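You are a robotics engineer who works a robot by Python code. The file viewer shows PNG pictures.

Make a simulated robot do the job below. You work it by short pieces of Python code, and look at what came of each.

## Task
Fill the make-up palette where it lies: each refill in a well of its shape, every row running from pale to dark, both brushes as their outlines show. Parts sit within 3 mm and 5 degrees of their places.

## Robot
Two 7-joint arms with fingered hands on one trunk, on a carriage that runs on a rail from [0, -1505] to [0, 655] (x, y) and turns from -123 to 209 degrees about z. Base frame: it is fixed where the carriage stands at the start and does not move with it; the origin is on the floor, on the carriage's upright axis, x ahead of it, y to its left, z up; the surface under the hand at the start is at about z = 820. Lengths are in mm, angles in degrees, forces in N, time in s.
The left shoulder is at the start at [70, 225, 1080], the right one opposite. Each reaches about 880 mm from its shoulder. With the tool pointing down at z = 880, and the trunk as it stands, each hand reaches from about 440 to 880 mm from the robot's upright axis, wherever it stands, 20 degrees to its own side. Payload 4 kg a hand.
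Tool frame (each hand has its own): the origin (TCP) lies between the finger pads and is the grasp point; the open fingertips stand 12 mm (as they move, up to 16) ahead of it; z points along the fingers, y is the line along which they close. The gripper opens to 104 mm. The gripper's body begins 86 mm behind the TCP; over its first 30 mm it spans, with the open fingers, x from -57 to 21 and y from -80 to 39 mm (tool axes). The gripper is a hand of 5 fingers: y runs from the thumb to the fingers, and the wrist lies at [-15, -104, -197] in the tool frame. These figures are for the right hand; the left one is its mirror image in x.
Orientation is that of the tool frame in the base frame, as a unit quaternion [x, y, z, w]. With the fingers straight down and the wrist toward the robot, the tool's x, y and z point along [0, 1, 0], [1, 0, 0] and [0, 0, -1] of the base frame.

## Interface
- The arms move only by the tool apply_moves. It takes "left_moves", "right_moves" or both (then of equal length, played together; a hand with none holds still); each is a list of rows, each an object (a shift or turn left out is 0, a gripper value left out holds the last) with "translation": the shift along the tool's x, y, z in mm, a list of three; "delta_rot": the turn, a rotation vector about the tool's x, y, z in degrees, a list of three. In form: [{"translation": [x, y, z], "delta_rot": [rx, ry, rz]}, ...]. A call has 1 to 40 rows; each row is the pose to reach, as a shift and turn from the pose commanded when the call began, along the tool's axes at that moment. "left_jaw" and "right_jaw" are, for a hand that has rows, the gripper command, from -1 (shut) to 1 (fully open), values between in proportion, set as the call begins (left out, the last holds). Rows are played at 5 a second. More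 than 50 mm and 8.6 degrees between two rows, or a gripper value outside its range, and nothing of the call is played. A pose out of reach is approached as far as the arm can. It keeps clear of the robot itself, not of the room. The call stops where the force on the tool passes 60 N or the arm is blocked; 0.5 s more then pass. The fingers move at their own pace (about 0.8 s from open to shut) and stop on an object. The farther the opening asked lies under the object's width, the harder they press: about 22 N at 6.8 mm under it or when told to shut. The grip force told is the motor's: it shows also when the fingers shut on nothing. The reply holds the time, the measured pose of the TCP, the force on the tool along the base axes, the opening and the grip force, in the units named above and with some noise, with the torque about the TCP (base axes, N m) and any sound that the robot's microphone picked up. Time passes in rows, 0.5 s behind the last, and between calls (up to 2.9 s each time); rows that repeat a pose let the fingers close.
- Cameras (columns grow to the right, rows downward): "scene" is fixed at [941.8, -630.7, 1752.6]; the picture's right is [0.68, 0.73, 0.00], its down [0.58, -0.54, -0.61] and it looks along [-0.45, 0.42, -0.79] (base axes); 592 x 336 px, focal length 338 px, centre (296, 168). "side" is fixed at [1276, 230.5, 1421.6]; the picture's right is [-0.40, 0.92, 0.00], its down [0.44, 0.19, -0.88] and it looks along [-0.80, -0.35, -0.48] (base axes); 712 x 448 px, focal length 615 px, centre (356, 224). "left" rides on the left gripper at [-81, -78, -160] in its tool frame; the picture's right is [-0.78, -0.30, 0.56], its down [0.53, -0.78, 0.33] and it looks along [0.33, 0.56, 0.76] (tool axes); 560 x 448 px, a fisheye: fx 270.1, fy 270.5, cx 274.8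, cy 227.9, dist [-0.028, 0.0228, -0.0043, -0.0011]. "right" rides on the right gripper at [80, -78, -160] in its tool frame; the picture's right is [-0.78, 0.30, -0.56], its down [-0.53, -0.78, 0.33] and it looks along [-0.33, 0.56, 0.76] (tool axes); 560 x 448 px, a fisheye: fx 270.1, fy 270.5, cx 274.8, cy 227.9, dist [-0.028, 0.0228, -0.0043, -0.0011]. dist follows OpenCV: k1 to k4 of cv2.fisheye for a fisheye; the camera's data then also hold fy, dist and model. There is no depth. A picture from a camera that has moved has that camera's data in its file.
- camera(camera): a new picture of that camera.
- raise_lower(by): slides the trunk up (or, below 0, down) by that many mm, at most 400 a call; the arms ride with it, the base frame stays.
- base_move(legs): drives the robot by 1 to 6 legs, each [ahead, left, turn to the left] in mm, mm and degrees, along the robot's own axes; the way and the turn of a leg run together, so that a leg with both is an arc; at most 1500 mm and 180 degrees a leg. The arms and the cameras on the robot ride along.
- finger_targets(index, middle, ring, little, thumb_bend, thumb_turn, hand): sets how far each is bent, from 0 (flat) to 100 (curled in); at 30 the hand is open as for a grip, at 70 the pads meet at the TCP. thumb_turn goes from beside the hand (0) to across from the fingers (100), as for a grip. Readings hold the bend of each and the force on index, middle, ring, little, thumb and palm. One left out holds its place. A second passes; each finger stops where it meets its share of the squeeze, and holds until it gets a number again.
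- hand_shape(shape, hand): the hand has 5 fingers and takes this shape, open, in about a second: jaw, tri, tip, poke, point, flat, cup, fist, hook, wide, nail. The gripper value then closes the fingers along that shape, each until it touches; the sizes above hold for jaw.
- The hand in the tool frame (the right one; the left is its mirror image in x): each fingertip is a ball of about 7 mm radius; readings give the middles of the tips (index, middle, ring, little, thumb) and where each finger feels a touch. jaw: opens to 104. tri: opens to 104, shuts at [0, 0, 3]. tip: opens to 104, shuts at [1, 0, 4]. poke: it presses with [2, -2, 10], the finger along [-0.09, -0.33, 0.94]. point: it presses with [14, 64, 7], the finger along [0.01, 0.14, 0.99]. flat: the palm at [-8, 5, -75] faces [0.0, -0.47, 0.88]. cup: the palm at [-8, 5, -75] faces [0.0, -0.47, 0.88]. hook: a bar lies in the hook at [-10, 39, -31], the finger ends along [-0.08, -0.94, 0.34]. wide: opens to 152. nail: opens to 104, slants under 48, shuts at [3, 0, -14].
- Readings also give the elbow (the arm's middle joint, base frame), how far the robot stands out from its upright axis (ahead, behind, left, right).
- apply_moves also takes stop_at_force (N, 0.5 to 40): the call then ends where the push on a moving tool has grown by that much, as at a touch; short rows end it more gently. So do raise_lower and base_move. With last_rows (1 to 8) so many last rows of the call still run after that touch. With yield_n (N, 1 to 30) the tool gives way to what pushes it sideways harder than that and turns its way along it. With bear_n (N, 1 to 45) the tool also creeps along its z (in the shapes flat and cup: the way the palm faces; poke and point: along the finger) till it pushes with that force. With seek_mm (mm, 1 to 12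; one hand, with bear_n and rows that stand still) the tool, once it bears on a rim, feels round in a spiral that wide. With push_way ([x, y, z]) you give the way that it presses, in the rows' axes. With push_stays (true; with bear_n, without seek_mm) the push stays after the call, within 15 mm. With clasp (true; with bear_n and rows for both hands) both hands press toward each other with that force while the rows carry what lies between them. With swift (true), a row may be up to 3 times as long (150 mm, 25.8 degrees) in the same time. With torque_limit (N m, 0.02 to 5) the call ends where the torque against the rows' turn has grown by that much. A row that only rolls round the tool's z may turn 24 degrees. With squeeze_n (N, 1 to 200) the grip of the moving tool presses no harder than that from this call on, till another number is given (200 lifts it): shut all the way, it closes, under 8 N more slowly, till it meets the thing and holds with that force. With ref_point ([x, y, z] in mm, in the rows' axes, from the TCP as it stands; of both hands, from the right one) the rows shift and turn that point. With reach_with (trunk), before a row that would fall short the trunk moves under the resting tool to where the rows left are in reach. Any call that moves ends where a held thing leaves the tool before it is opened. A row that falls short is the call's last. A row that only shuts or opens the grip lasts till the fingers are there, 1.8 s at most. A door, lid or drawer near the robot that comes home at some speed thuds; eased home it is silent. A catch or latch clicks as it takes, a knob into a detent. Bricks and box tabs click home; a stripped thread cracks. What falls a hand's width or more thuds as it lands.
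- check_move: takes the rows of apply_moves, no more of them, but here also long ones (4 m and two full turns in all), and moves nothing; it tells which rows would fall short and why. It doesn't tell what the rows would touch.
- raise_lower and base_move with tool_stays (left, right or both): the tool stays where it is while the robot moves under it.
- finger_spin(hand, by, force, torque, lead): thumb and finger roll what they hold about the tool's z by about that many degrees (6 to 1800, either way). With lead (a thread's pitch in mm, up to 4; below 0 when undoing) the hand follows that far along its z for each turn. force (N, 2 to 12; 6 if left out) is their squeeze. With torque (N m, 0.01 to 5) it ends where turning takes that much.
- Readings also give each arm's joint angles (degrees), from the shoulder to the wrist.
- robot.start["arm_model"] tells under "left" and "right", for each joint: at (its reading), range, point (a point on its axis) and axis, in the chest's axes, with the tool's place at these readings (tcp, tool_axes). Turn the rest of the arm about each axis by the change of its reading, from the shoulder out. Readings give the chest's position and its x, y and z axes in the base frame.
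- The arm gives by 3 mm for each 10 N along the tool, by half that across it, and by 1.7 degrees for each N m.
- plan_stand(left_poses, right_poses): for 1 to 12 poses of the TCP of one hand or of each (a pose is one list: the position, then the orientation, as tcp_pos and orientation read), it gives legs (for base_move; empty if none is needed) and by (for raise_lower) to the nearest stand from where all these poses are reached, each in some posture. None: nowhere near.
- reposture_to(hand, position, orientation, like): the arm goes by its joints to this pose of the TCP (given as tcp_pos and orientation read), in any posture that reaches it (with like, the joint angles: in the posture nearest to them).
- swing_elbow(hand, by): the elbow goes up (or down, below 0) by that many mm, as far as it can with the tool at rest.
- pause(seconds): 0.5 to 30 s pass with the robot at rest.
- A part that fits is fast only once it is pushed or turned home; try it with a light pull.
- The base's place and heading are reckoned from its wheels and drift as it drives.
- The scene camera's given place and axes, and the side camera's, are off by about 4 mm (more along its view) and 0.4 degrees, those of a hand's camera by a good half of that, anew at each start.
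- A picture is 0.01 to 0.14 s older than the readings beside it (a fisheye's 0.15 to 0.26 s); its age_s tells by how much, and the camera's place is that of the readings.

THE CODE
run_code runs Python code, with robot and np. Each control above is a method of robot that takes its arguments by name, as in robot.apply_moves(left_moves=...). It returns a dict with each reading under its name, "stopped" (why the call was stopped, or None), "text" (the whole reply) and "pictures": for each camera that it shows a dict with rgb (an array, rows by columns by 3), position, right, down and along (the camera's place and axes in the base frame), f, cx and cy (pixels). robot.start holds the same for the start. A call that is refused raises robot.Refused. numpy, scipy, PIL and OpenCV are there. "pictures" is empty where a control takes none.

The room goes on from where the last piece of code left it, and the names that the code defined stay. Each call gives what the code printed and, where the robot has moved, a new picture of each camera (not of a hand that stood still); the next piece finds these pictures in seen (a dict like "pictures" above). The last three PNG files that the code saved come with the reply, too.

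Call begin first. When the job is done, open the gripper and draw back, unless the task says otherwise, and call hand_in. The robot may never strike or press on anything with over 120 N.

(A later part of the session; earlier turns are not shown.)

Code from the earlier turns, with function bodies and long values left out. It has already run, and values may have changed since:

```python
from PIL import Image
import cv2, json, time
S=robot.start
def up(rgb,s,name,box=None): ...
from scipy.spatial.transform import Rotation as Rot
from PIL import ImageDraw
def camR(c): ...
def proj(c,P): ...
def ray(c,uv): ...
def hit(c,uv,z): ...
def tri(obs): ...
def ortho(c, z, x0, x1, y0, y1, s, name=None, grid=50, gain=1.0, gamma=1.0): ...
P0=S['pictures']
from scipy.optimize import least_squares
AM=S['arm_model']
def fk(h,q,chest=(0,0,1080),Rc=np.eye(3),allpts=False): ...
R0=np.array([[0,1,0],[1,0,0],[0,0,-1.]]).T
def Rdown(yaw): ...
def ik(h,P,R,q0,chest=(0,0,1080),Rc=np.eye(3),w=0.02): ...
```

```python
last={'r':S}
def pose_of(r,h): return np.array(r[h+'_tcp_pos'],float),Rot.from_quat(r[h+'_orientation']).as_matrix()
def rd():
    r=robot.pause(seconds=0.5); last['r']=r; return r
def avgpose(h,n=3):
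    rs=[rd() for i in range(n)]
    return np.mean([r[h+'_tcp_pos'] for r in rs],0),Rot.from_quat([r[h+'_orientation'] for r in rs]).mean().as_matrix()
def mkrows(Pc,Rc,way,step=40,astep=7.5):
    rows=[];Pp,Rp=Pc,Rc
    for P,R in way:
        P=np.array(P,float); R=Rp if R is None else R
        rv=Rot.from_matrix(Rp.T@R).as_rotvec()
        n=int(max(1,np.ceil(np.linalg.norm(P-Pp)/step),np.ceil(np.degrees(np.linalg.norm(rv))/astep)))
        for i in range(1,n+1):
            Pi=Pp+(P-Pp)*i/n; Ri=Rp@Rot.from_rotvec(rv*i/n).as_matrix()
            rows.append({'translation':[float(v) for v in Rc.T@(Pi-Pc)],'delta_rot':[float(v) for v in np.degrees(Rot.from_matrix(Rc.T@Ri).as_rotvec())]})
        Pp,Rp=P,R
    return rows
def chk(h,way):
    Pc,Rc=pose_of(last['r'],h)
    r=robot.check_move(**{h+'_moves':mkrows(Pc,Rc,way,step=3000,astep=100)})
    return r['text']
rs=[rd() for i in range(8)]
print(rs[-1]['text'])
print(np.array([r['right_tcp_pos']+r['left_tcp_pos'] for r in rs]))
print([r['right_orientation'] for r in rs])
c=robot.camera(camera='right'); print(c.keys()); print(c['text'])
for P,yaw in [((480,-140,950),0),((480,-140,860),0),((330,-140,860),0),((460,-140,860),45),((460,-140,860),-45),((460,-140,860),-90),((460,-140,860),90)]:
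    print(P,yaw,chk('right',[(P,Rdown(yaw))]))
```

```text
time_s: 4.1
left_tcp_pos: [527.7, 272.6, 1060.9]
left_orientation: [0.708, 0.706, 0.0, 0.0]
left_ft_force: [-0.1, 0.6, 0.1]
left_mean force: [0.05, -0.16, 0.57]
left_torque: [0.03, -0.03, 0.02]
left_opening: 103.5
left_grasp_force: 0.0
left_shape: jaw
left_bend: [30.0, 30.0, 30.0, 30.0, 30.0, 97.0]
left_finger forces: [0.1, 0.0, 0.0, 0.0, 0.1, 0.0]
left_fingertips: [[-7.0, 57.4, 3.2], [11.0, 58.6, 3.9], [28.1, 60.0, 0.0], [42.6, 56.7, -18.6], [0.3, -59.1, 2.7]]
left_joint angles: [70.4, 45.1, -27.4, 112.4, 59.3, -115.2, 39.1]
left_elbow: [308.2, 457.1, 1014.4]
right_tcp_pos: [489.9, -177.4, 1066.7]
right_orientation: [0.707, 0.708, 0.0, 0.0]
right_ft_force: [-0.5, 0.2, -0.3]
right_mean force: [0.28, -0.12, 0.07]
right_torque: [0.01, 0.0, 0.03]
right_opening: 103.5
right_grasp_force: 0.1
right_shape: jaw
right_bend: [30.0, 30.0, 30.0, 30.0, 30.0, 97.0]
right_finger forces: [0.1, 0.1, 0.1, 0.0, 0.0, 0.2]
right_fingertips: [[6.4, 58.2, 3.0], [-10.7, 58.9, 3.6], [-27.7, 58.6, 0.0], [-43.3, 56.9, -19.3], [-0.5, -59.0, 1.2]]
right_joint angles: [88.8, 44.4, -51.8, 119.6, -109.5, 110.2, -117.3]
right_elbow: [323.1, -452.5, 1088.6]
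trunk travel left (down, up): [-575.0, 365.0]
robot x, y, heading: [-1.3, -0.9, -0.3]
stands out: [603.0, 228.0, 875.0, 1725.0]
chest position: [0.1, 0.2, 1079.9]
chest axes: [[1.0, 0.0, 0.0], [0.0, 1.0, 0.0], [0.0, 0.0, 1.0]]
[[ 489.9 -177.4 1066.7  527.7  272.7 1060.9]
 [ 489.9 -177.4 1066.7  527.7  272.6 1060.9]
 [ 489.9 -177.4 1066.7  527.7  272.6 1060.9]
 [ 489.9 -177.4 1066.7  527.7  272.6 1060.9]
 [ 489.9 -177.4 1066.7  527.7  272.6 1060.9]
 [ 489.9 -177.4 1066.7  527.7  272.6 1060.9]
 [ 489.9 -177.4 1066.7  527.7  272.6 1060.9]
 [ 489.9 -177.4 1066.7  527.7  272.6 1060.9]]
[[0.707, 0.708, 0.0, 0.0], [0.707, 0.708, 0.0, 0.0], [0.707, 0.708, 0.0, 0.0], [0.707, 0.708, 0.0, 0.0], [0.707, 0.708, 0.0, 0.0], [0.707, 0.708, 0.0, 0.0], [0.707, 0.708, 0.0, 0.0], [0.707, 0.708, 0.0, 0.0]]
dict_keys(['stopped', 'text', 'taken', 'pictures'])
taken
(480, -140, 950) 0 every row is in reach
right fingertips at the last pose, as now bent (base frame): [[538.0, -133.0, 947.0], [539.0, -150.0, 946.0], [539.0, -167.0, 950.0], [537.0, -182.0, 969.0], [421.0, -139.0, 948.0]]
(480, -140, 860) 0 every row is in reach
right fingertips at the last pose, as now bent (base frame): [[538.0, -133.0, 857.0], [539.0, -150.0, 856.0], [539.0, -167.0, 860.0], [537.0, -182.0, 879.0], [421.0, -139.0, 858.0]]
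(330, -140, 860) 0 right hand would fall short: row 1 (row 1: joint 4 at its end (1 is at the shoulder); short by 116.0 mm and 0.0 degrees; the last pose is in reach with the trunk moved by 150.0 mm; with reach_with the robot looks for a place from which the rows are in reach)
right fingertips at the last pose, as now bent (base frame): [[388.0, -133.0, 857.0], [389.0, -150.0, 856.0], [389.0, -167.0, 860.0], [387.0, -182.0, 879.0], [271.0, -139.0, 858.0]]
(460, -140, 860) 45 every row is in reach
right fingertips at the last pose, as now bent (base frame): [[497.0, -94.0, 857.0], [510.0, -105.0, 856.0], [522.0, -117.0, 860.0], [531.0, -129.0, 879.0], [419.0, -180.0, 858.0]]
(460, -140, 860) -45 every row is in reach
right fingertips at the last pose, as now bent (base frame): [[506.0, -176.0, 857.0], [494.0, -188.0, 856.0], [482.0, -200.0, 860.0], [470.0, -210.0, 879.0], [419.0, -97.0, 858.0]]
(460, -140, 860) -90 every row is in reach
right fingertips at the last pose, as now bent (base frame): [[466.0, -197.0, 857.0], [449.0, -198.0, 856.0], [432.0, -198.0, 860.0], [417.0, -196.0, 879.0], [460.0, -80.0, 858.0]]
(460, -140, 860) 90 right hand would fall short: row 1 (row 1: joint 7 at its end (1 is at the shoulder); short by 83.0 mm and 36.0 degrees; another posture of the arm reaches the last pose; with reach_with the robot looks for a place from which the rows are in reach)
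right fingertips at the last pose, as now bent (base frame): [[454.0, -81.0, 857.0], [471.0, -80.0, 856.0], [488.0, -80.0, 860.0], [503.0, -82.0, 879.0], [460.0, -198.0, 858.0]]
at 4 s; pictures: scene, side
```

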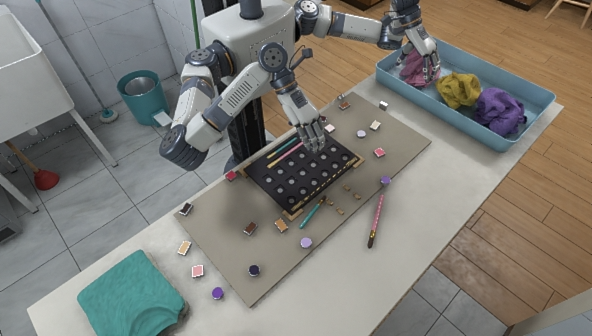

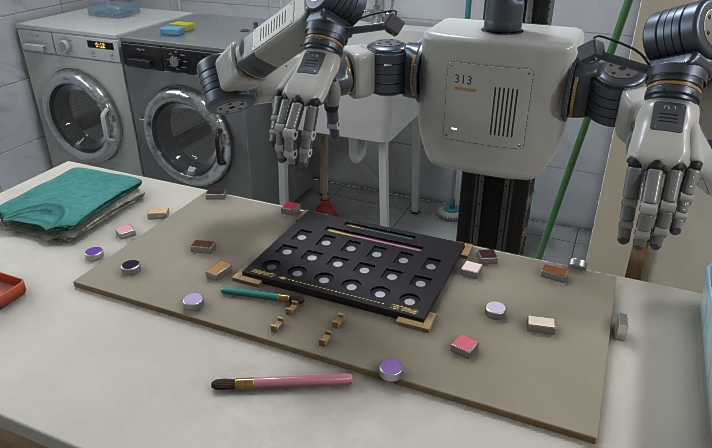

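```python
def short(r,h):
    print(h,'t',r['time_s'],'stop:',r['stopped'],'pos',r[h+'_tcp_pos'],'q',r[h+'_orientation'],'F',r[h+'_ft_force'],r.get(h+'_mean force'),'open',r[h+'_opening'],'grip',r[h+'_grasp_force'],'ff',r[h+'_finger forces'],'chest',r['chest position'][2])
    ex=[l for l in r['text'].split('\n') if not any(l.startswith(p) for p in ['left_','right_','time_s','trunk travel','robot x','stands out','chest '])]
    if ex: print('   ',ex)
def move(h,way,jaw=None,step=40,astep=7.5,hold=0,v=True,**kw):
    Pc,Rc=pose_of(last['r'],h)
    rows=mkrows(Pc,Rc,way,step,astep); rows+= [rows[-1]]*hold
    a={h+'_moves':rows}
    if jaw is not None: a[h+'_jaw']=float(jaw)
    r=robot.apply_moves(**a,**kw); last['r']=r
    if v: short(r,h)
    return r
def still(h,jaw=None,n=3,v=True,**kw):
    a={h+'_moves':[{'translation':[0,0,0]}]*n}
    if jaw is not None: a[h+'_jaw']=float(jaw)
    r=robot.apply_moves(**a,**kw); last['r']=r
    if v: short(r,h)
    return r
def shot(n):
    return robot.camera(camera=n)['pictures'][n]
r=robot.raise_lower(by=170); last['r']=r; short(r,'right')
r=move('right',[((480,-140,980),Rdown(0))],hold=2)
print(r['pictures'].keys(), r['right_joint angles'])
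for sh in ['tip','nail','tri']:
    r=robot.hand_shape(shape=sh,hand='right'); last['r']=r
    print(sh,r['right_opening'],r['right_fingertips'],r['right_bend'])
    for j in [0.0,-0.2,-0.35,-0.5,-0.7]:
        r=still('right',j,n=4,v=False)
        print(sh,j,r['right_opening'],r['right_fingertips'],r['right_bend'])
        if j==-0.35:
            c=shot('right'); s=shot('side')
            I=Image.new('RGB',(1400,720)); I.paste(Image.fromarray(c['rgb']).resize((900,720),Image.BICUBIC),(0,0))
            u,v=proj(s,r['right_tcp_pos']); I.paste(Image.fromarray(s['rgb']).crop((int(u-50),int(v-110),int(u+50),int(v+34))).resize((500,720),Image.BICUBIC),(900,0)); I.save(sh+'.png')
```

```text
right t 6.6 stop: None pos [491.2, -177.4, 1236.6] q [0.707, 0.708, 0.0, 0.0] F [0.1, -1.5, 0.0] None open 103.5 grip 0.0 ff [0.1, 0.0, 0.0, 0.0, 0.0, 0.0] chest 1247.7
right t 8.7 stop: None pos [478.1, -139.0, 979.7] q [0.707, 0.708, 0.0, 0.0] F [0.1, 0.1, 0.1] [0.44, 0.01, -0.2] open 103.9 grip 0.1 ff [0.0, 0.1, 0.0, 0.0, 0.1, 0.0] chest 1248.6
    ["right joints allow a turn about the tool's z of: [290.0, -50.0]"]
dict_keys([]) [66.7, 47.8, -78.7, 129.0, -142.3, 87.2, -101.7]
tip 103.3 [[0.2, 57.9, 2.8], [-8.9, -2.7, -45.9], [-25.0, -6.8, -52.7], [-36.0, -9.7, -56.8], [-0.5, -59.0, 1.2]] [31.0, 92.0, 94.0, 93.0, 30.0, 97.0]
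tip 0.0 51.1 [[-0.5, 32.8, 4.1], [-8.4, -3.6, -46.8], [-25.7, -6.9, -54.3], [-35.5, -7.6, -62.1], [-0.2, -34.2, 2.9]] [50.0, 93.0, 95.0, 96.0, 51.0, 100.0]
tip -0.2 39.6 [[0.1, 28.4, 4.6], [-8.4, -3.6, -46.8], [-25.7, -6.9, -54.3], [-36.5, -7.6, -61.3], [0.7, -27.9, 2.0]] [53.0, 93.0, 95.0, 96.0, 55.0, 100.0]
tip -0.35 31.9 [[0.0, 23.9, 4.0], [-8.4, -3.6, -46.8], [-25.7, -6.9, -54.3], [-36.1, -7.8, -61.7], [-0.4, -24.6, 3.2]] [57.0, 93.0, 95.0, 96.0, 58.0, 100.0]
tip -0.5 25.9 [[0.4, 18.7, 3.9], [-8.4, -3.6, -46.8], [-25.1, -8.4, -56.0], [-36.8, -7.8, -62.0], [0.3, -21.4, 3.5]] [60.0, 93.0, 95.0, 96.0, 60.0, 100.0]
tip -0.7 15.5 [[1.4, 15.3, 3.8], [-8.4, -3.6, -46.8], [-24.5, -7.5, -54.4], [-37.4, -7.6, -61.0], [-0.2, -16.7, 2.8]] [64.0, 93.0, 95.0, 96.0, 64.0, 100.0]
nail 96.1 [[0.3, 56.6, 3.1], [-8.4, -3.6, -46.8], [-24.5, -7.5, -54.4], [-37.4, -7.6, -61.0], [-0.8, -59.1, 2.2]] [31.0, 93.0, 95.0, 96.0, 34.0, 98.0]
nail 0.0 51.2 [[-0.2, 32.8, -11.2], [-8.4, -3.6, -46.8], [-24.5, -7.5, -54.4], [-36.1, -8.1, -62.7], [1.2, -34.1, -12.0]] [57.0, 93.0, 95.0, 96.0, 38.0, 100.0]
nail -0.2 41.4 [[0.9, 28.6, -14.1], [-8.4, -3.6, -46.8], [-24.5, -7.5, -54.4], [-37.4, -7.5, -61.5], [0.9, -28.6, -14.8]] [63.0, 93.0, 95.0, 96.0, 42.0, 100.0]
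nail -0.35 34.2 [[2.5, 24.1, -14.1], [-8.4, -3.6, -46.8], [-24.9, -6.4, -55.8], [-37.4, -7.5, -61.5], [2.0, -24.8, -14.2]] [68.0, 93.0, 95.0, 96.0, 49.0, 100.0]
nail -0.5 25.4 [[1.8, 20.1, -14.7], [-8.4, -3.6, -46.8], [-24.9, -6.4, -55.8], [-37.4, -7.5, -61.5], [2.2, -20.9, -14.9]] [71.0, 93.0, 95.0, 96.0, 50.0, 100.0]
nail -0.7 16.0 [[2.6, 14.7, -14.2], [-8.4, -3.6, -46.8], [-24.9, -6.4, -55.8], [-36.0, -8.0, -61.2], [2.9, -15.4, -14.9]] [73.0, 93.0, 95.0, 96.0, 50.0, 100.0]
tri 94.8 [[7.8, 58.0, 3.2], [-9.9, 51.7, 4.9], [-24.9, -6.4, -55.8], [-36.0, -8.0, -61.2], [0.8, -59.4, 2.4]] [31.0, 35.0, 95.0, 96.0, 34.0, 97.0]
tri 0.0 51.1 [[8.5, 33.5, 3.8], [-9.3, 33.6, 3.8], [-24.9, -7.0, -54.6], [-36.8, -8.0, -62.4], [-0.3, -34.3, 2.7]] [50.0, 50.0, 95.0, 96.0, 51.0, 100.0]
tri -0.2 40.8 [[9.0, 28.2, 3.5], [-9.0, 27.7, 3.2], [-24.5, -6.9, -55.6], [-36.8, -8.0, -62.4], [0.1, -29.3, 2.4]] [54.0, 54.0, 95.0, 96.0, 55.0, 100.0]
tri -0.35 32.9 [[8.0, 24.5, 3.4], [-9.1, 24.4, 4.5], [-24.5, -6.9, -55.6], [-36.1, -8.1, -62.5], [0.4, -23.5, 3.0]] [57.0, 57.0, 95.0, 96.0, 57.0, 100.0]
tri -0.5 26.1 [[9.2, 20.6, 3.9], [-9.4, 19.7, 4.3], [-24.5, -6.9, -55.6], [-37.6, -8.6, -62.0], [0.3, -21.1, 2.9]] [60.0, 60.0, 95.0, 96.0, 61.0, 100.0]
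tri -0.7 14.7 [[8.2, 14.5, 3.4], [-9.8, 14.5, 4.0], [-24.8, -7.4, -55.4], [-36.2, -7.9, -61.6], [-0.1, -15.6, 3.1]] [64.0, 64.0, 95.0, 96.0, 64.0, 100.0]
at 34 s; pictures: scene, right, left, side, tip.png, nail.png, tri.png
```

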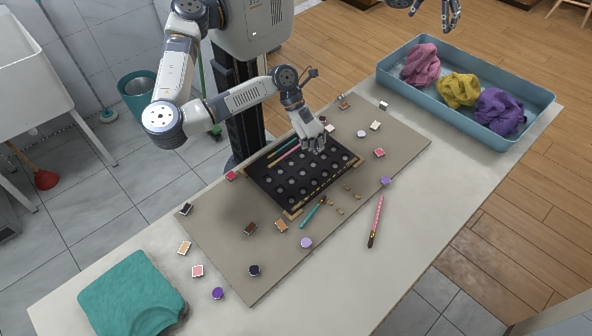

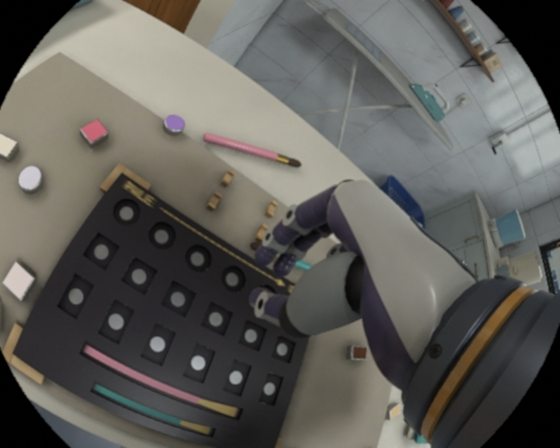

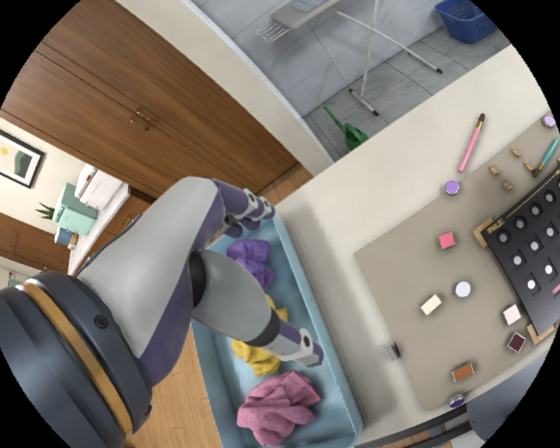

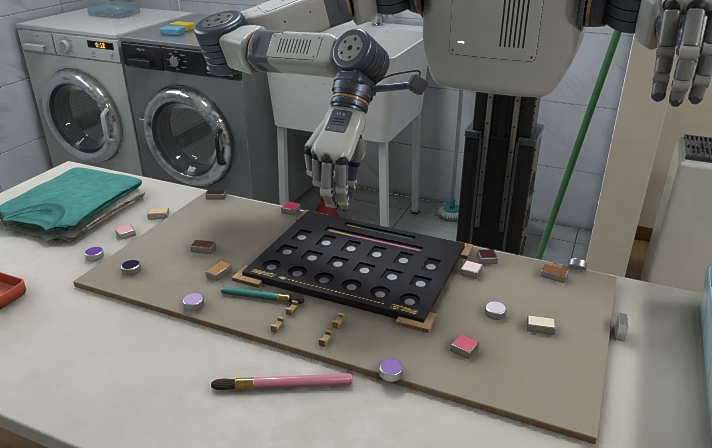

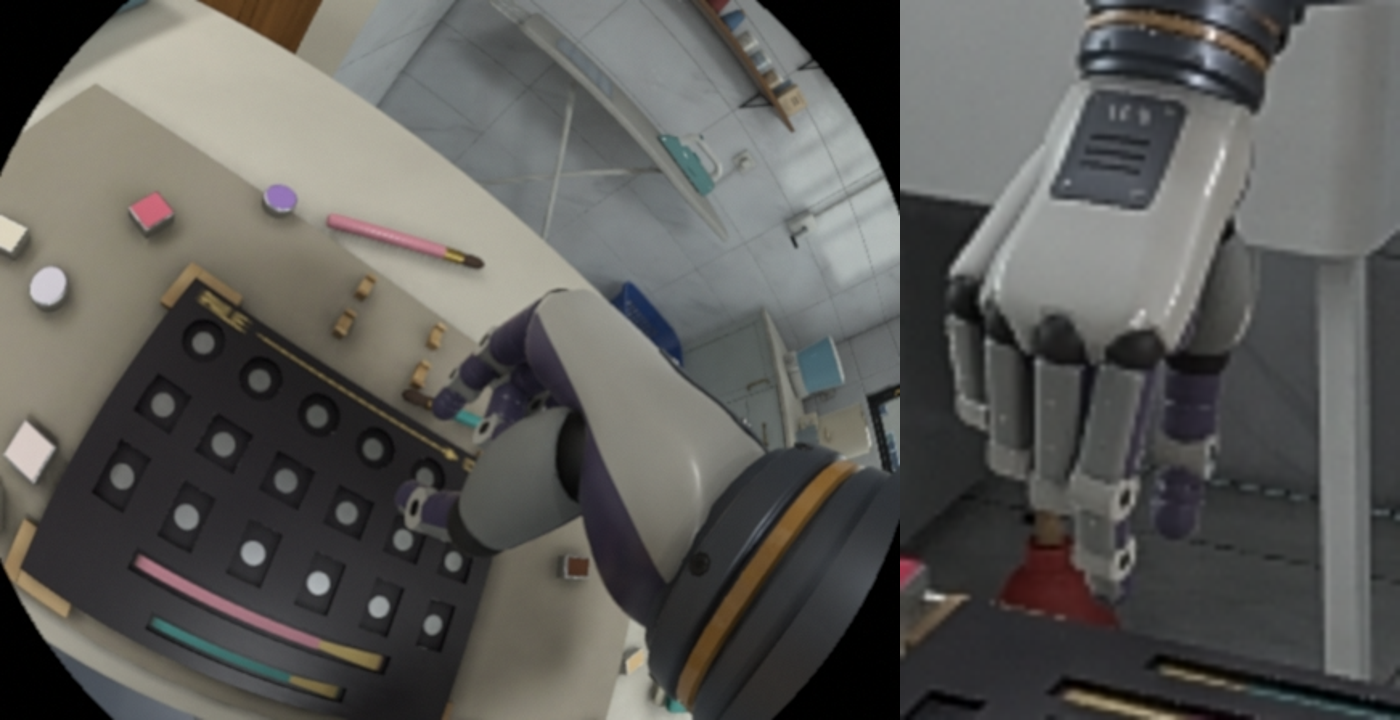

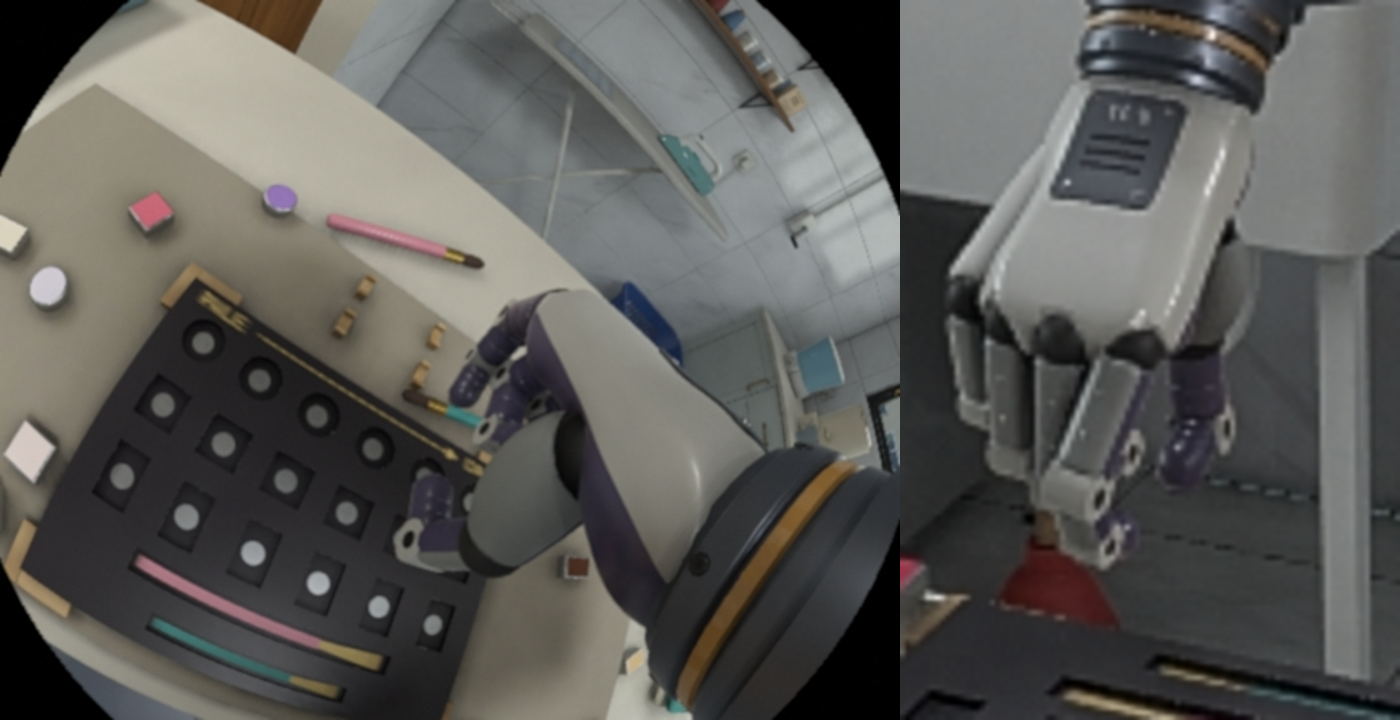

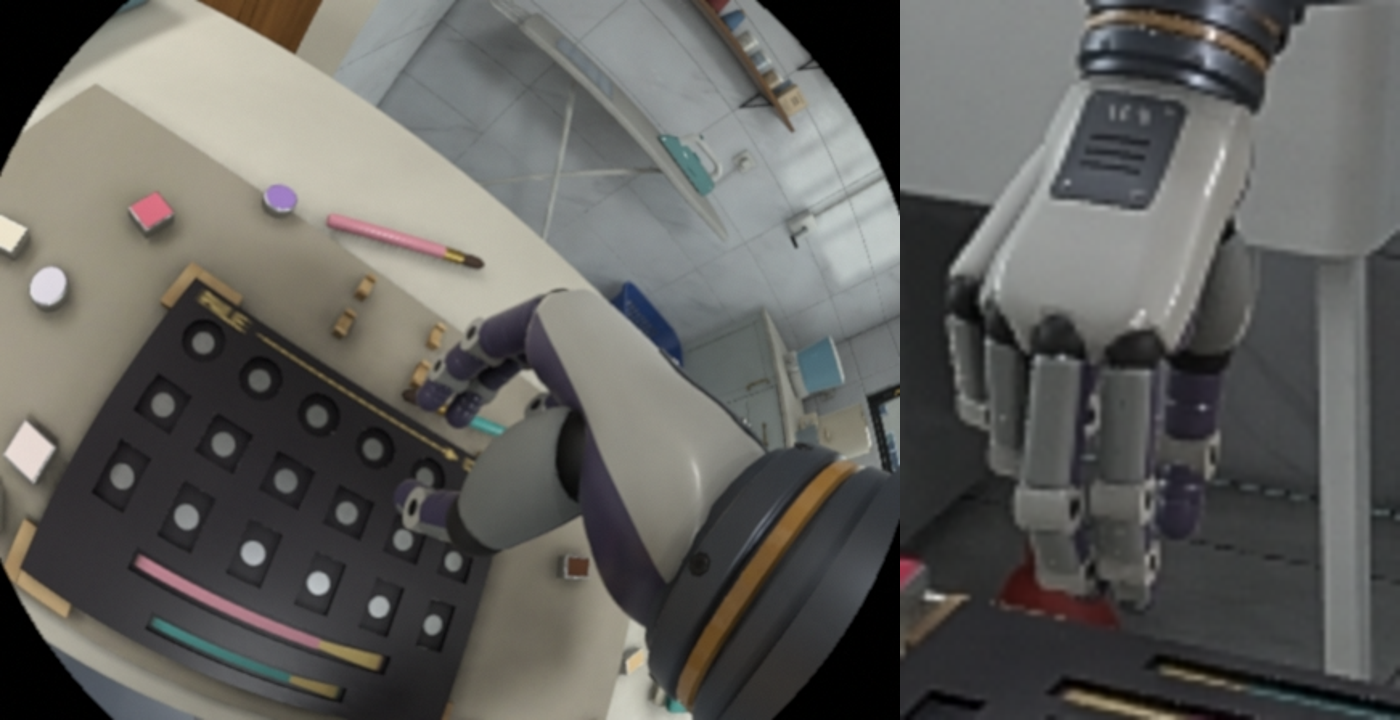

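```python
views=[]
def snap(h,tag=''):
    c=dict(shot(h)); r=last['r']; c['tcp'],c['Rt']=pose_of(r,h); c['h']=h; c['tag']=tag; c['q']=r[h+'_joint angles']; c['chest']=r['chest position']; views.append(c); return c
still('right',-0.2,n=3,v=False)
for P,yaw in [((480,-140,980),0),((500,-260,960),0),((470,-220,900),0),((520,-120,900),0),((470,-260,930),30),((450,-200,930),-30),((420,-200,930),-60),((400,-180,930),-90),((420,-280,900),-90),((470,-330,980),-45),((500,-420,950),0)]:
    t=chk('right',[(P,Rdown(yaw))])
    if not t.startswith('every'): print(P,yaw,t); continue
    r=move('right',[(P,Rdown(yaw))],hold=3,v=False)
    r=rd(); c=snap('right')
    print(P,yaw,r['stopped'],c['tcp']-P,np.degrees(Rot.from_matrix(c['Rt']@Rdown(yaw).T).as_rotvec()),r['right_joint angles'],r['right_elbow'],r['chest position'])
def sheet(cs,name,cols=3,s=1.0):
    w,h=int(560*s),int(448*s); I=Image.new('RGB',(w*cols,h*((len(cs)+cols-1)//cols)))
    for i,c in enumerate(cs): I.paste(Image.fromarray(c['rgb']).resize((w,h)),(w*(i%cols),h*(i//cols)))
    I.save(name)
sheet(views,'a.png',4,0.8)
```

```text
(480, -140, 980) 0 None [ 1.  -0.1  0.2] [0.  0.  0.1] [66.7, 47.8, -78.7, 128.6, -142.1, 87.0, -102.0] [296.0, -464.7, 1157.4] [-1.3, -0.3, 1248.7]
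(500, -260, 960) 0 None [0.9 0.2 0.5] [0.  0.  0.1] [63.4, 67.4, -77.2, 124.7, -138.0, 67.3, -115.4] [208.5, -531.9, 1185.9] [-1.2, -0.1, 1248.6]
(470, -220, 900) 0 None [-2.2 -1.5  1.1] [-0.1  0.1 -0.5] [55.3, 61.9, -81.3, 127.0, -152.1, 69.5, -104.8] [219.7, -515.8, 1150.0] [-1.3, -0.3, 1248.6]
(520, -120, 900) 0 None [-0.1  2.9 -2.6] [0.  0.  0.1] [59.5, 40.9, -82.3, 114.7, -151.9, 78.1, -102.7] [304.2, -435.6, 1117.7] [-0.1, 0.1, 1249.5]
(470, -260, 930) 30 None [ 0.9 -2.3  1.5] [ 0.  0. -0.] [64.4, 74.9, -84.5, 122.0, -122.4, 42.8, -152.8] [172.7, -547.8, 1203.7] [-0.2, 0.2, 1249.5]
(450, -200, 930) -30 None [-0.2  1.6  0.5] [0.1 0.1 0. ] [58.0, 49.5, -80.4, 130.2, -151.0, 102.2, -75.8] [271.9, -471.1, 1129.2] [-0.1, 0.2, 1249.6]
(420, -200, 930) -60 None [ 0.  -1.5 -1.6] [ 0.1 -0.2  0.3] [71.9, 41.4, -96.2, 127.8, -132.9, 115.2, -35.8] [325.9, -437.4, 1163.8] [1.1, -0.9, 1250.8]
(400, -180, 930) -90 None [0.8 0.4 1.5] [-0.1 -0.  -0. ] [82.7, 31.2, -105.1, 118.9, -104.8, 113.9, 0.4] [366.2, -386.5, 1208.3] [-0.3, 0.5, 1251.3]
(420, -280, 900) -90 None [-0.3  0.   0.7] [-0.1  0.1  0.1] [90.2, 44.8, -119.0, 119.0, -112.4, 101.3, -11.6] [325.9, -452.9, 1239.6] [-0.8, -0.8, 1246.3]
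(470, -330, 980) -45 None [-0.1 -1.1 -0.6] [-0.1 -0.  -0.3] [107.0, 64.6, -123.8, 128.1, -131.0, 85.1, -64.9] [226.3, -524.8, 1281.6] [-0.8, -0.8, 1246.3]
(500, -420, 950) 0 None [-1.3  2.1 -1. ] [ 0.5  0.  -0.1] [105.5, 84.8, -124.5, 112.7, -121.6, 41.1, -136.6] [120.2, -563.1, 1251.0] [0.3, 0.2, 1246.9]
at 58 s; pictures: scene, right, side, a.png
```

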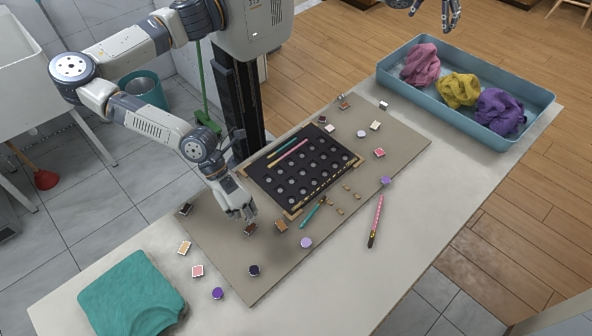

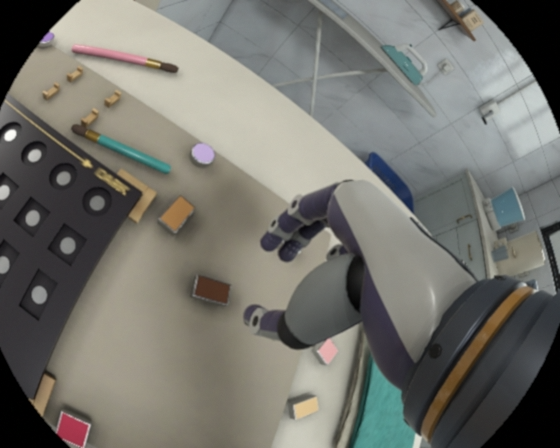

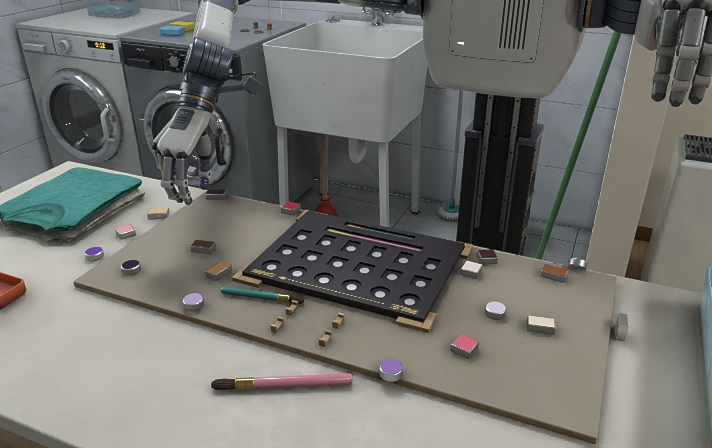

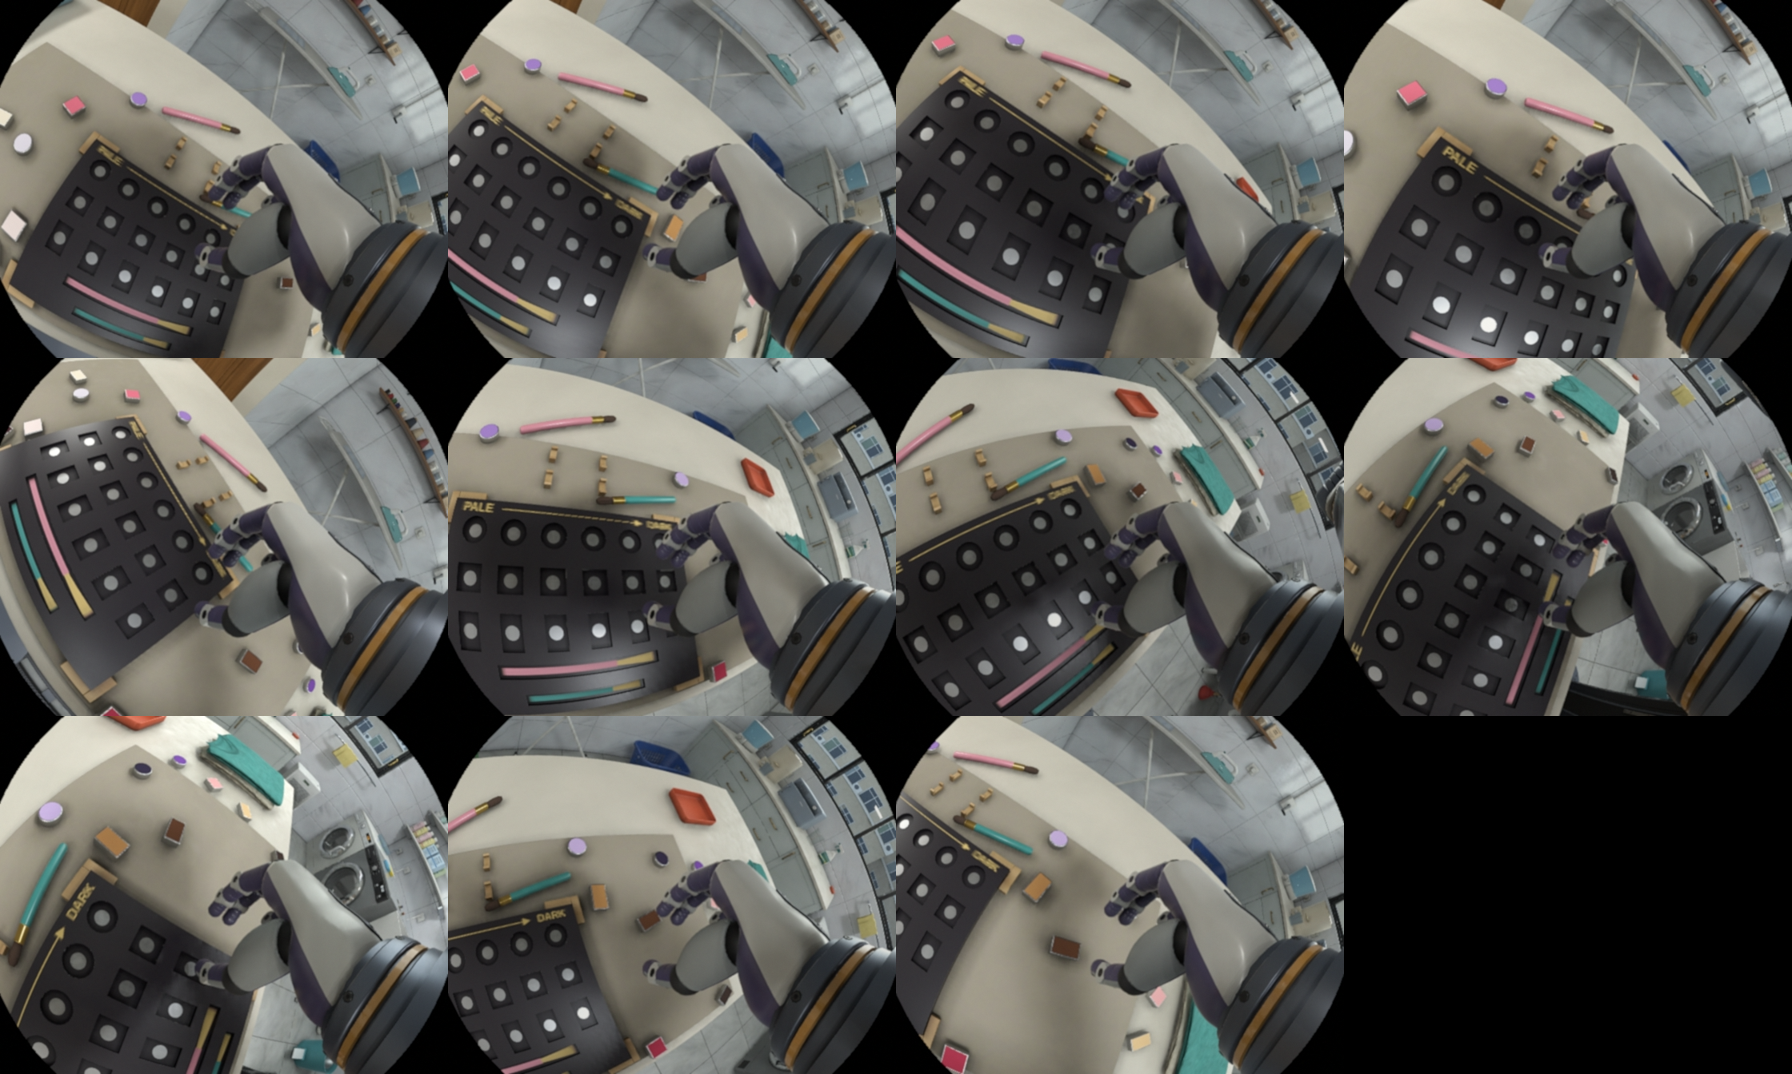

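```python
for c in views[:5]:
    print(c['Rt'].T@(c['position']-c['tcp']), (camR(c)@c['Rt']).round(4).tolist().__repr__()[:200])
def patch(c,C,half=16,s=5):
    n=int(2*half*s); a=half-(np.arange(n)+0.5)/s
    X,Y=np.meshgrid(C[0]+a,C[1]+a,indexing='ij'); P=np.stack([X,Y,np.full_like(X,C[2])],-1)
    uv=proj(c,P).astype(np.float32)
    return cv2.remap(np.asarray(c['rgb']),uv[...,0],uv[...,1],cv2.INTER_CUBIC),uv
def samp(img,uv):
    uv=uv.astype(np.float32); sh=uv.shape[:-1]
    u=uv.reshape(1,-1,2) if uv.ndim!=3 else uv
    o=cv2.remap(img,u[...,0],u[...,1],cv2.INTER_CUBIC)
    return o.reshape(sh+o.shape[2:])
def disc(c,C,r0=8.5,rng=(4,13)):
    g=np.asarray(c['rgb']).astype(np.float32).mean(2); C=np.array(C,float)
    uv0=proj(c,C)
    H,W=g.shape
    if not(12<uv0[0]<W-12 and 12<uv0[1]<H-12): return None
    # coarse
    pa,uv=patch(c,C,18,2); pg=pa.astype(np.float32).mean(2)
    a=(np.arange(48)-23.5)/2; rr=np.hypot(a[:,None],a[None]); T=(rr<r0).astype(np.float32)
    m=cv2.matchTemplate(pg,cv2.GaussianBlur(T,(0,0),1.5),cv2.TM_CCOEFF_NORMED); _,sc,_,loc=cv2.minMaxLoc(m)
    if sc<0.8: return None
    C=C+np.array([(12-loc[1])/2,(12-loc[0])/2,0])
    an=np.linspace(0,2*np.pi,48,endpoint=False); rs=np.arange(rng[0],rng[1],0.1)
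    for it in range(2):
        P=C+np.stack([np.cos(an)[:,None]*rs,np.sin(an)[:,None]*rs,0*an[:,None]*rs],-1)
        v=samp(g,proj(c,P)); v=cv2.GaussianBlur(v,(0,0),sigmaX=4,sigmaY=0.5); d=np.gradient(v,axis=1); re=rs[np.argmin(d,1)]
        E=np.stack([C[0]+np.cos(an)*re,C[1]+np.sin(an)*re],-1)
        s=least_squares(lambda p:np.hypot(*(E-p[:2]).T)-p[2],[C[0],C[1],r0],loss='soft_l1',f_scale=0.2)
        C=np.array([s.x[0],s.x[1],C[2]])
    return dict(C=C,uv=proj(c,C),r=s.x[2],rms=np.sqrt(np.mean(s.fun**2)),sc=sc)
G0={(i,j):np.array([[517,463,407][i],-12-51*j,842.]) for i in range(3) for j in range(6)}
obs=[]
for k,c in enumerate(views):
    o=[]
    for key,C in G0.items():
        d=disc(c,C)
        if d and d['rms']<0.45: obs.append((k,key,d)); o.append(d)
    print(k,len(o),np.round([d['r'] for d in o],1), np.mean([d['C']-G0[key] for kk,key,d in obs if kk==k],0))
```

```text
[  80.2  -79.1 -160.9] [[-0.7773, 0.2937, -0.5564], [-0.5326, -0.778, 0.3334], [-0.335, 0.5554, 0.7611]]
[  78.9  -79.1 -161.2] [[-0.7767, 0.2953, -0.5564], [-0.5336, -0.7779, 0.3321], [-0.3347, 0.5548, 0.7617]]
[  80.6  -78.4 -159.4] [[-0.777, 0.2976, -0.5548], [-0.5353, -0.7759, 0.3336], [-0.3312, 0.5562, 0.7622]]
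[  78.3  -78.5 -160.5] [[-0.7779, 0.2951, -0.5547], [-0.5322, -0.7788, 0.3321], [-0.334, 0.5536, 0.7629]]
[  80.2  -78.7 -162.2] [[-0.777, 0.2945, -0.5565], [-0.534, -0.7765, 0.3345], [-0.3335, 0.5569, 0.7605]]
0 16 [8.4 8.4 8.5 8.5 8.2 8.3 8.4 8.4 8.4 8.5 8.3 8.4 8.4 8.5 8.5 8.5] [-1.4  3.6  0. ]
1 16 [8.4 8.3 8.3 8.4 8.3 8.3 8.4 8.3 8.3 8.3 8.3 8.3 8.3 8.3 8.4 8.4] [-2.   4.7  0. ]
2 15 [8.3 8.3 8.3 8.3 8.3 8.4 8.3 8.3 8.3 8.3 8.2 8.3 8.3 8.3 8.3] [-1.6  4.9  0. ]
3 16 [8.2 8.3 8.3 8.5 8.2 8.3 8.3 8.3 8.4 8.4 8.3 8.3 8.4 8.4 8.3 8.5] [-2.4  2.6  0. ]
4 18 [8.5 8.4 8.3 8.3 8.4 8.5 8.5 8.5 8.4 8.4 8.4 8.3 8.5 8.4 8.4 8.3 8.4 8.3] [-1.   5.3  0. ]
5 16 [8.3 8.3 8.3 8.3 8.5 8.3 8.2 8.3 8.3 8.3 8.4 8.3 8.3 8.3 8.3 8.4] [-3.   3.6  0. ]
6 17 [8.3 8.3 8.3 8.4 8.5 8.3 8.3 8.3 8.3 8.4 8.4 8.3 8.3 8.4 8.4 8.5 8.4] [-1.2  5.   0. ]
7 17 [8.3 8.3 8.3 8.3 8.3 8.4 8.3 8.3 8.3 8.3 8.4 8.4 8.3 8.3 8.3 8.3 8.5] [0.8 5.  0. ]
8 8 [8.3 8.3 8.3 8.3 8.3 8.3 8.4 8.4] [-1.1  7.3  0. ]
9 12 [8.4 8.3 8.3 8.3 8.4 8.3 8.4 8.4 8.4 8.4 8.4 8.4] [-0.8  6.7  0. ]
10 7 [8.5 8.4 8.3 8.3 8.3 8.3 8.3] [-1.  6.  0.]
at 58 s; pictures: none, as the robot has not moved
```

```python
def orth(M):
    U,_,Vt=np.linalg.svd(M); return U@Vt
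def adj(c,d):
    # d: shift (3, camera axes) and rotvec deg (3, camera axes)
    Rc=orth(camR(c)); c2=dict(c); c2['position']=np.asarray(c['position'])+Rc.T@d[:3]
    Rn=(Rc.T@Rot.from_rotvec(np.radians(d[3:6])).as_matrix()).T
    c2['right'],c2['down'],c2['along']=Rn; return c2
def grid(p,key):
    i,j=key; x0,y0,z0,th,py,d1,d2=p
    l=np.array([[d1,0,-d2][i],-(j-2.5)*py]); t=np.radians(th)
    return np.array([x0+l[0]*np.cos(t)-l[1]*np.sin(t),y0+l[0]*np.sin(t)+l[1]*np.cos(t),z0])
nv=len(views)
def res(x,free=True):
    out=[];cs=[adj(adj(views[k],x[7:13]),x[13+6*k:19+6*k] if free else np.zeros(6)) for k in range(nv)]
    for k,key,d in obs: out+=list((proj(cs[k],grid(x[:7],key))-d['uv'])/0.1)
    if free: out+=list((x[13:].reshape(-1,6)/[1,1,1,.15,.15,.15]).ravel())
    out+=list(x[7:13]/[3,3,3,.4,.4,.4])
    return np.array(out)
x0=np.r_[462,-135,842,0,51,55,56,np.zeros(6)]
s=least_squares(lambda x:res(x,False),x0,loss='soft_l1'); np.set_printoptions(precision=2)
print(s.x,np.sqrt(np.mean(s.fun[:2*len(obs)]**2))*0.1)
s=least_squares(res,np.r_[s.x,np.zeros(6*nv)],loss='soft_l1')
print(s.x[:13],np.sqrt(np.mean(s.fun[:2*len(obs)]**2))*0.1); print(s.x[13:].reshape(-1,6))
print(np.sqrt(np.diag(np.linalg.inv(s.jac.T@s.jac)))[:13])
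for k in range(nv):
    c=adj(adj(views[k],s.x[7:13]),s.x[13+6*k:19+6*k])
    print(k,c['Rt'].T@(c['position']-c['tcp']))
X1=s.x
```

```text
[ 462.22 -135.92  851.22    0.13   49.69   53.63   55.68    4.75   -5.08   -2.78   -0.47   -0.13   -0.11] 0.6324415948441523
[ 462.26 -135.53  844.1     0.22   49.87   53.88   55.93    0.92   -1.33    1.28   -0.11   -0.09   -0.01] 0.05850122330684894
[[-0.3   0.58  0.67  0.04 -0.01 -0.06]
 [ 0.2  -0.18  0.06  0.02 -0.04 -0.  ]
 [ 0.74  0.29 -0.16 -0.02 -0.    0.05]
 [-0.29 -0.65 -1.12  0.1   0.04 -0.  ]
 [-0.08  0.2   0.78 -0.06 -0.01 -0.06]
 [-0.08 -1.55 -0.27 -0.01 -0.09  0.01]
 [-0.07 -0.1   0.06 -0.01  0.    0.04]
 [ 0.56  0.5   0.28 -0.08  0.11 -0.01]
 [-1.01 -0.25  0.53  0.01  0.03 -0.05]
 [ 0.36  0.51 -0.19 -0.02  0.05  0.05]
 [-0.01 -0.11 -0.67  0.01 -0.11  0.03]]
[0.65 0.64 3.49 0.22 0.19 0.21 0.22 1.93 1.26 2.59 0.14 0.09 0.17]
0 [  79.48  -77.23 -160.01]
1 [  78.4   -76.84 -161.3 ]
2 [  79.51  -76.48 -159.82]
3 [  78.82  -76.67 -161.38]
4 [  79.43  -76.39 -161.48]
5 [  78.41  -75.45 -160.54]
6 [  79.05  -77.14 -161.1 ]
7 [  79.28  -76.13 -160.27]
8 [  79.84  -75.41 -160.01]
9 [  79.04  -76.67 -160.77]
10 [  79.12  -75.38 -161.46]
at 58 s; pictures: none, as the robot has not moved
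```

```python
def res2(x):
    return np.r_[res(x),(x[4]-50)/0.01]
s=least_squares(res2,X1,loss='soft_l1'); X1=s.x; print(X1[:13])
PG=X1[:7].copy(); MOUNT={'right':X1[7:13].copy()}
CV=[adj(adj(views[k],X1[7:13]),X1[13+6*k:19+6*k]) for k in range(nv)]
def sweep(cs,box,zs,s=3):
    out=[]
    for z in zs:
        ims=[]
        for c in cs:
            im=ortho(c,z,*box,s).astype(np.float32).mean(2); im=im-cv2.GaussianBlur(im,(0,0),4*s); ims.append(im/np.linalg.norm(im))
        m=np.mean(ims,0); out.append(np.linalg.norm(m))
    out=np.array(out); k=np.argmax(out); return zs[k],out[k]
print('arrow/text',sweep([CV[k] for k in [0,1,2,3,4,5]],(535,555,-45,10),np.arange(840,860,0.25)))
print('text dark',sweep([CV[k] for k in [1,6,7,8,9,10]],(535,555,-290,-215),np.arange(840,860,0.25)))
print('pink outline',sweep([CV[k] for k in [0,1,2,4,5]],(356,372,-190,-160),np.arange(835,860,0.25)))
print('teal outline',sweep([CV[k] for k in [0,1,2,4,5]],(325,340,-180,-150),np.arange(835,860,0.25)))
print('rose top',sweep([CV[k] for k in [0,1,2,3,4]],(555,605,70,120),np.arange(835,860,0.25)))
print('lav top',sweep([CV[k] for k in [1,5,6,7,8,9,10]],(630,675,-350,-305),np.arange(835,860,0.25)))
ims=[ortho(CV[k],850,295,570,-310,35,4).astype(np.float32) for k in [0,1,2,4,5,6]]
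m=np.median(ims,0); m=np.clip(255*(m/255*2.2)**0.8,0,255).astype(np.uint8); Image.fromarray(m).save('a.png')
```

```text
[ 462.26 -135.35  843.49    0.23   50.     54.02   56.07    0.82   -1.27    1.13   -0.1    -0.09   -0.02]
arrow/text (np.float64(848.5), np.float32(0.9617955))
text dark (np.float64(848.5), np.float32(0.96900296))
pink outline (np.float64(843.5), np.float32(0.9893777))
teal outline (np.float64(847.75), np.float32(0.9049014))
rose top (np.float64(843.25), np.float32(0.9338236))
lav top (np.float64(845.5), np.float32(0.81094426))
at 58 s; pictures: a.png
```

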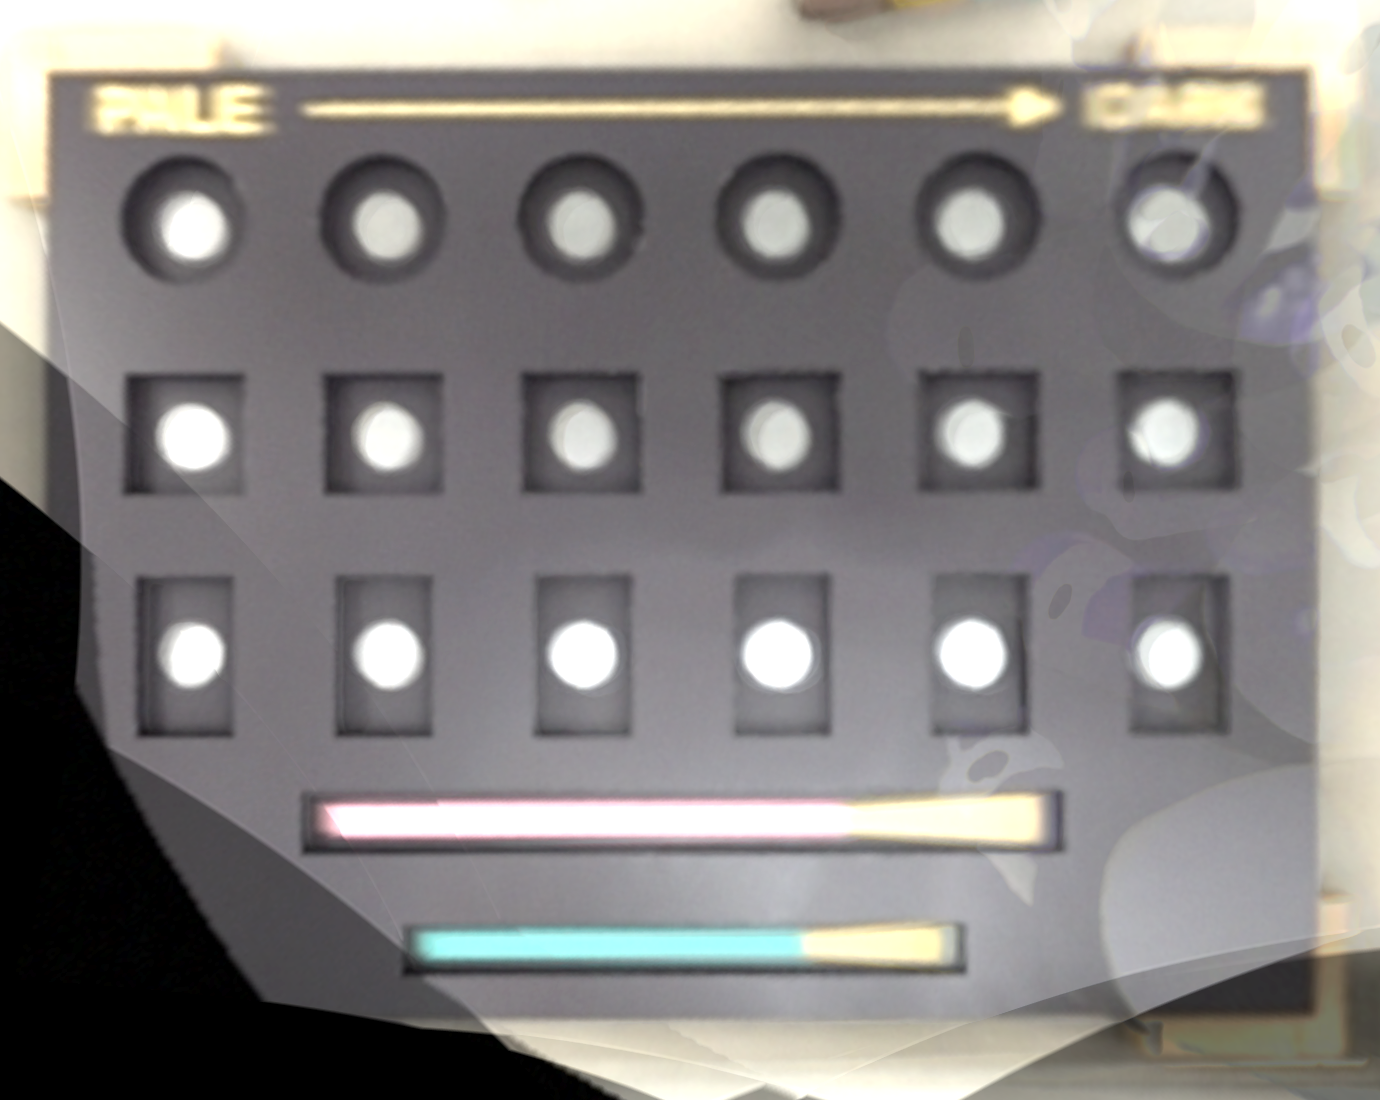

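```python
def tiles(items,name,half=30,s=6,cols=4,gain=1.0,gamma=1.0):
    n=int(2*half*s); I=Image.new('RGB',(n*cols,n*((len(items)+cols-1)//cols)))
    for i,(c,C) in enumerate(items):
        im=Image.fromarray(ortho(c,C[2],C[0]-half,C[0]+half,C[1]-half,C[1]+half,s,gain=gain,gamma=gamma)); D=ImageDraw.Draw(im)
        for a in np.arange(-half+half%10,half,10):
            for b in np.arange(-half+half%10,half,10):
                u,v=(half-b)*s,(half-a)*s; k=4 if a==0 and b==0 else 1
                D.line([u-k,v,u+k,v],fill=(0,255,255));D.line([u,v-k,u,v+k],fill=(0,255,255))
        D.text((2,2),str(np.round(C,1)),fill=(255,255,0))
        I.paste(im,(n*(i%cols),n*(i//cols)))
    I.save(name)
tiles([(CV[k],(558,-345,844)) for k in [1,7,8,9]]+[(CV[k],(503,-418,844)) for k in [4,8,9,10]]+[(CV[k],(582,98,844)) for k in [0,2,3]]+[(CV[8],(653,-325,844))],'a.png')
ortho(CV[10],844,270,700,-640,-150,2.5,'b.png')
ortho(CV[8],844,270,700,-640,-150,2.5,'c.png')
```

```text
at 58 s; pictures: a.png, b.png, c.png
```

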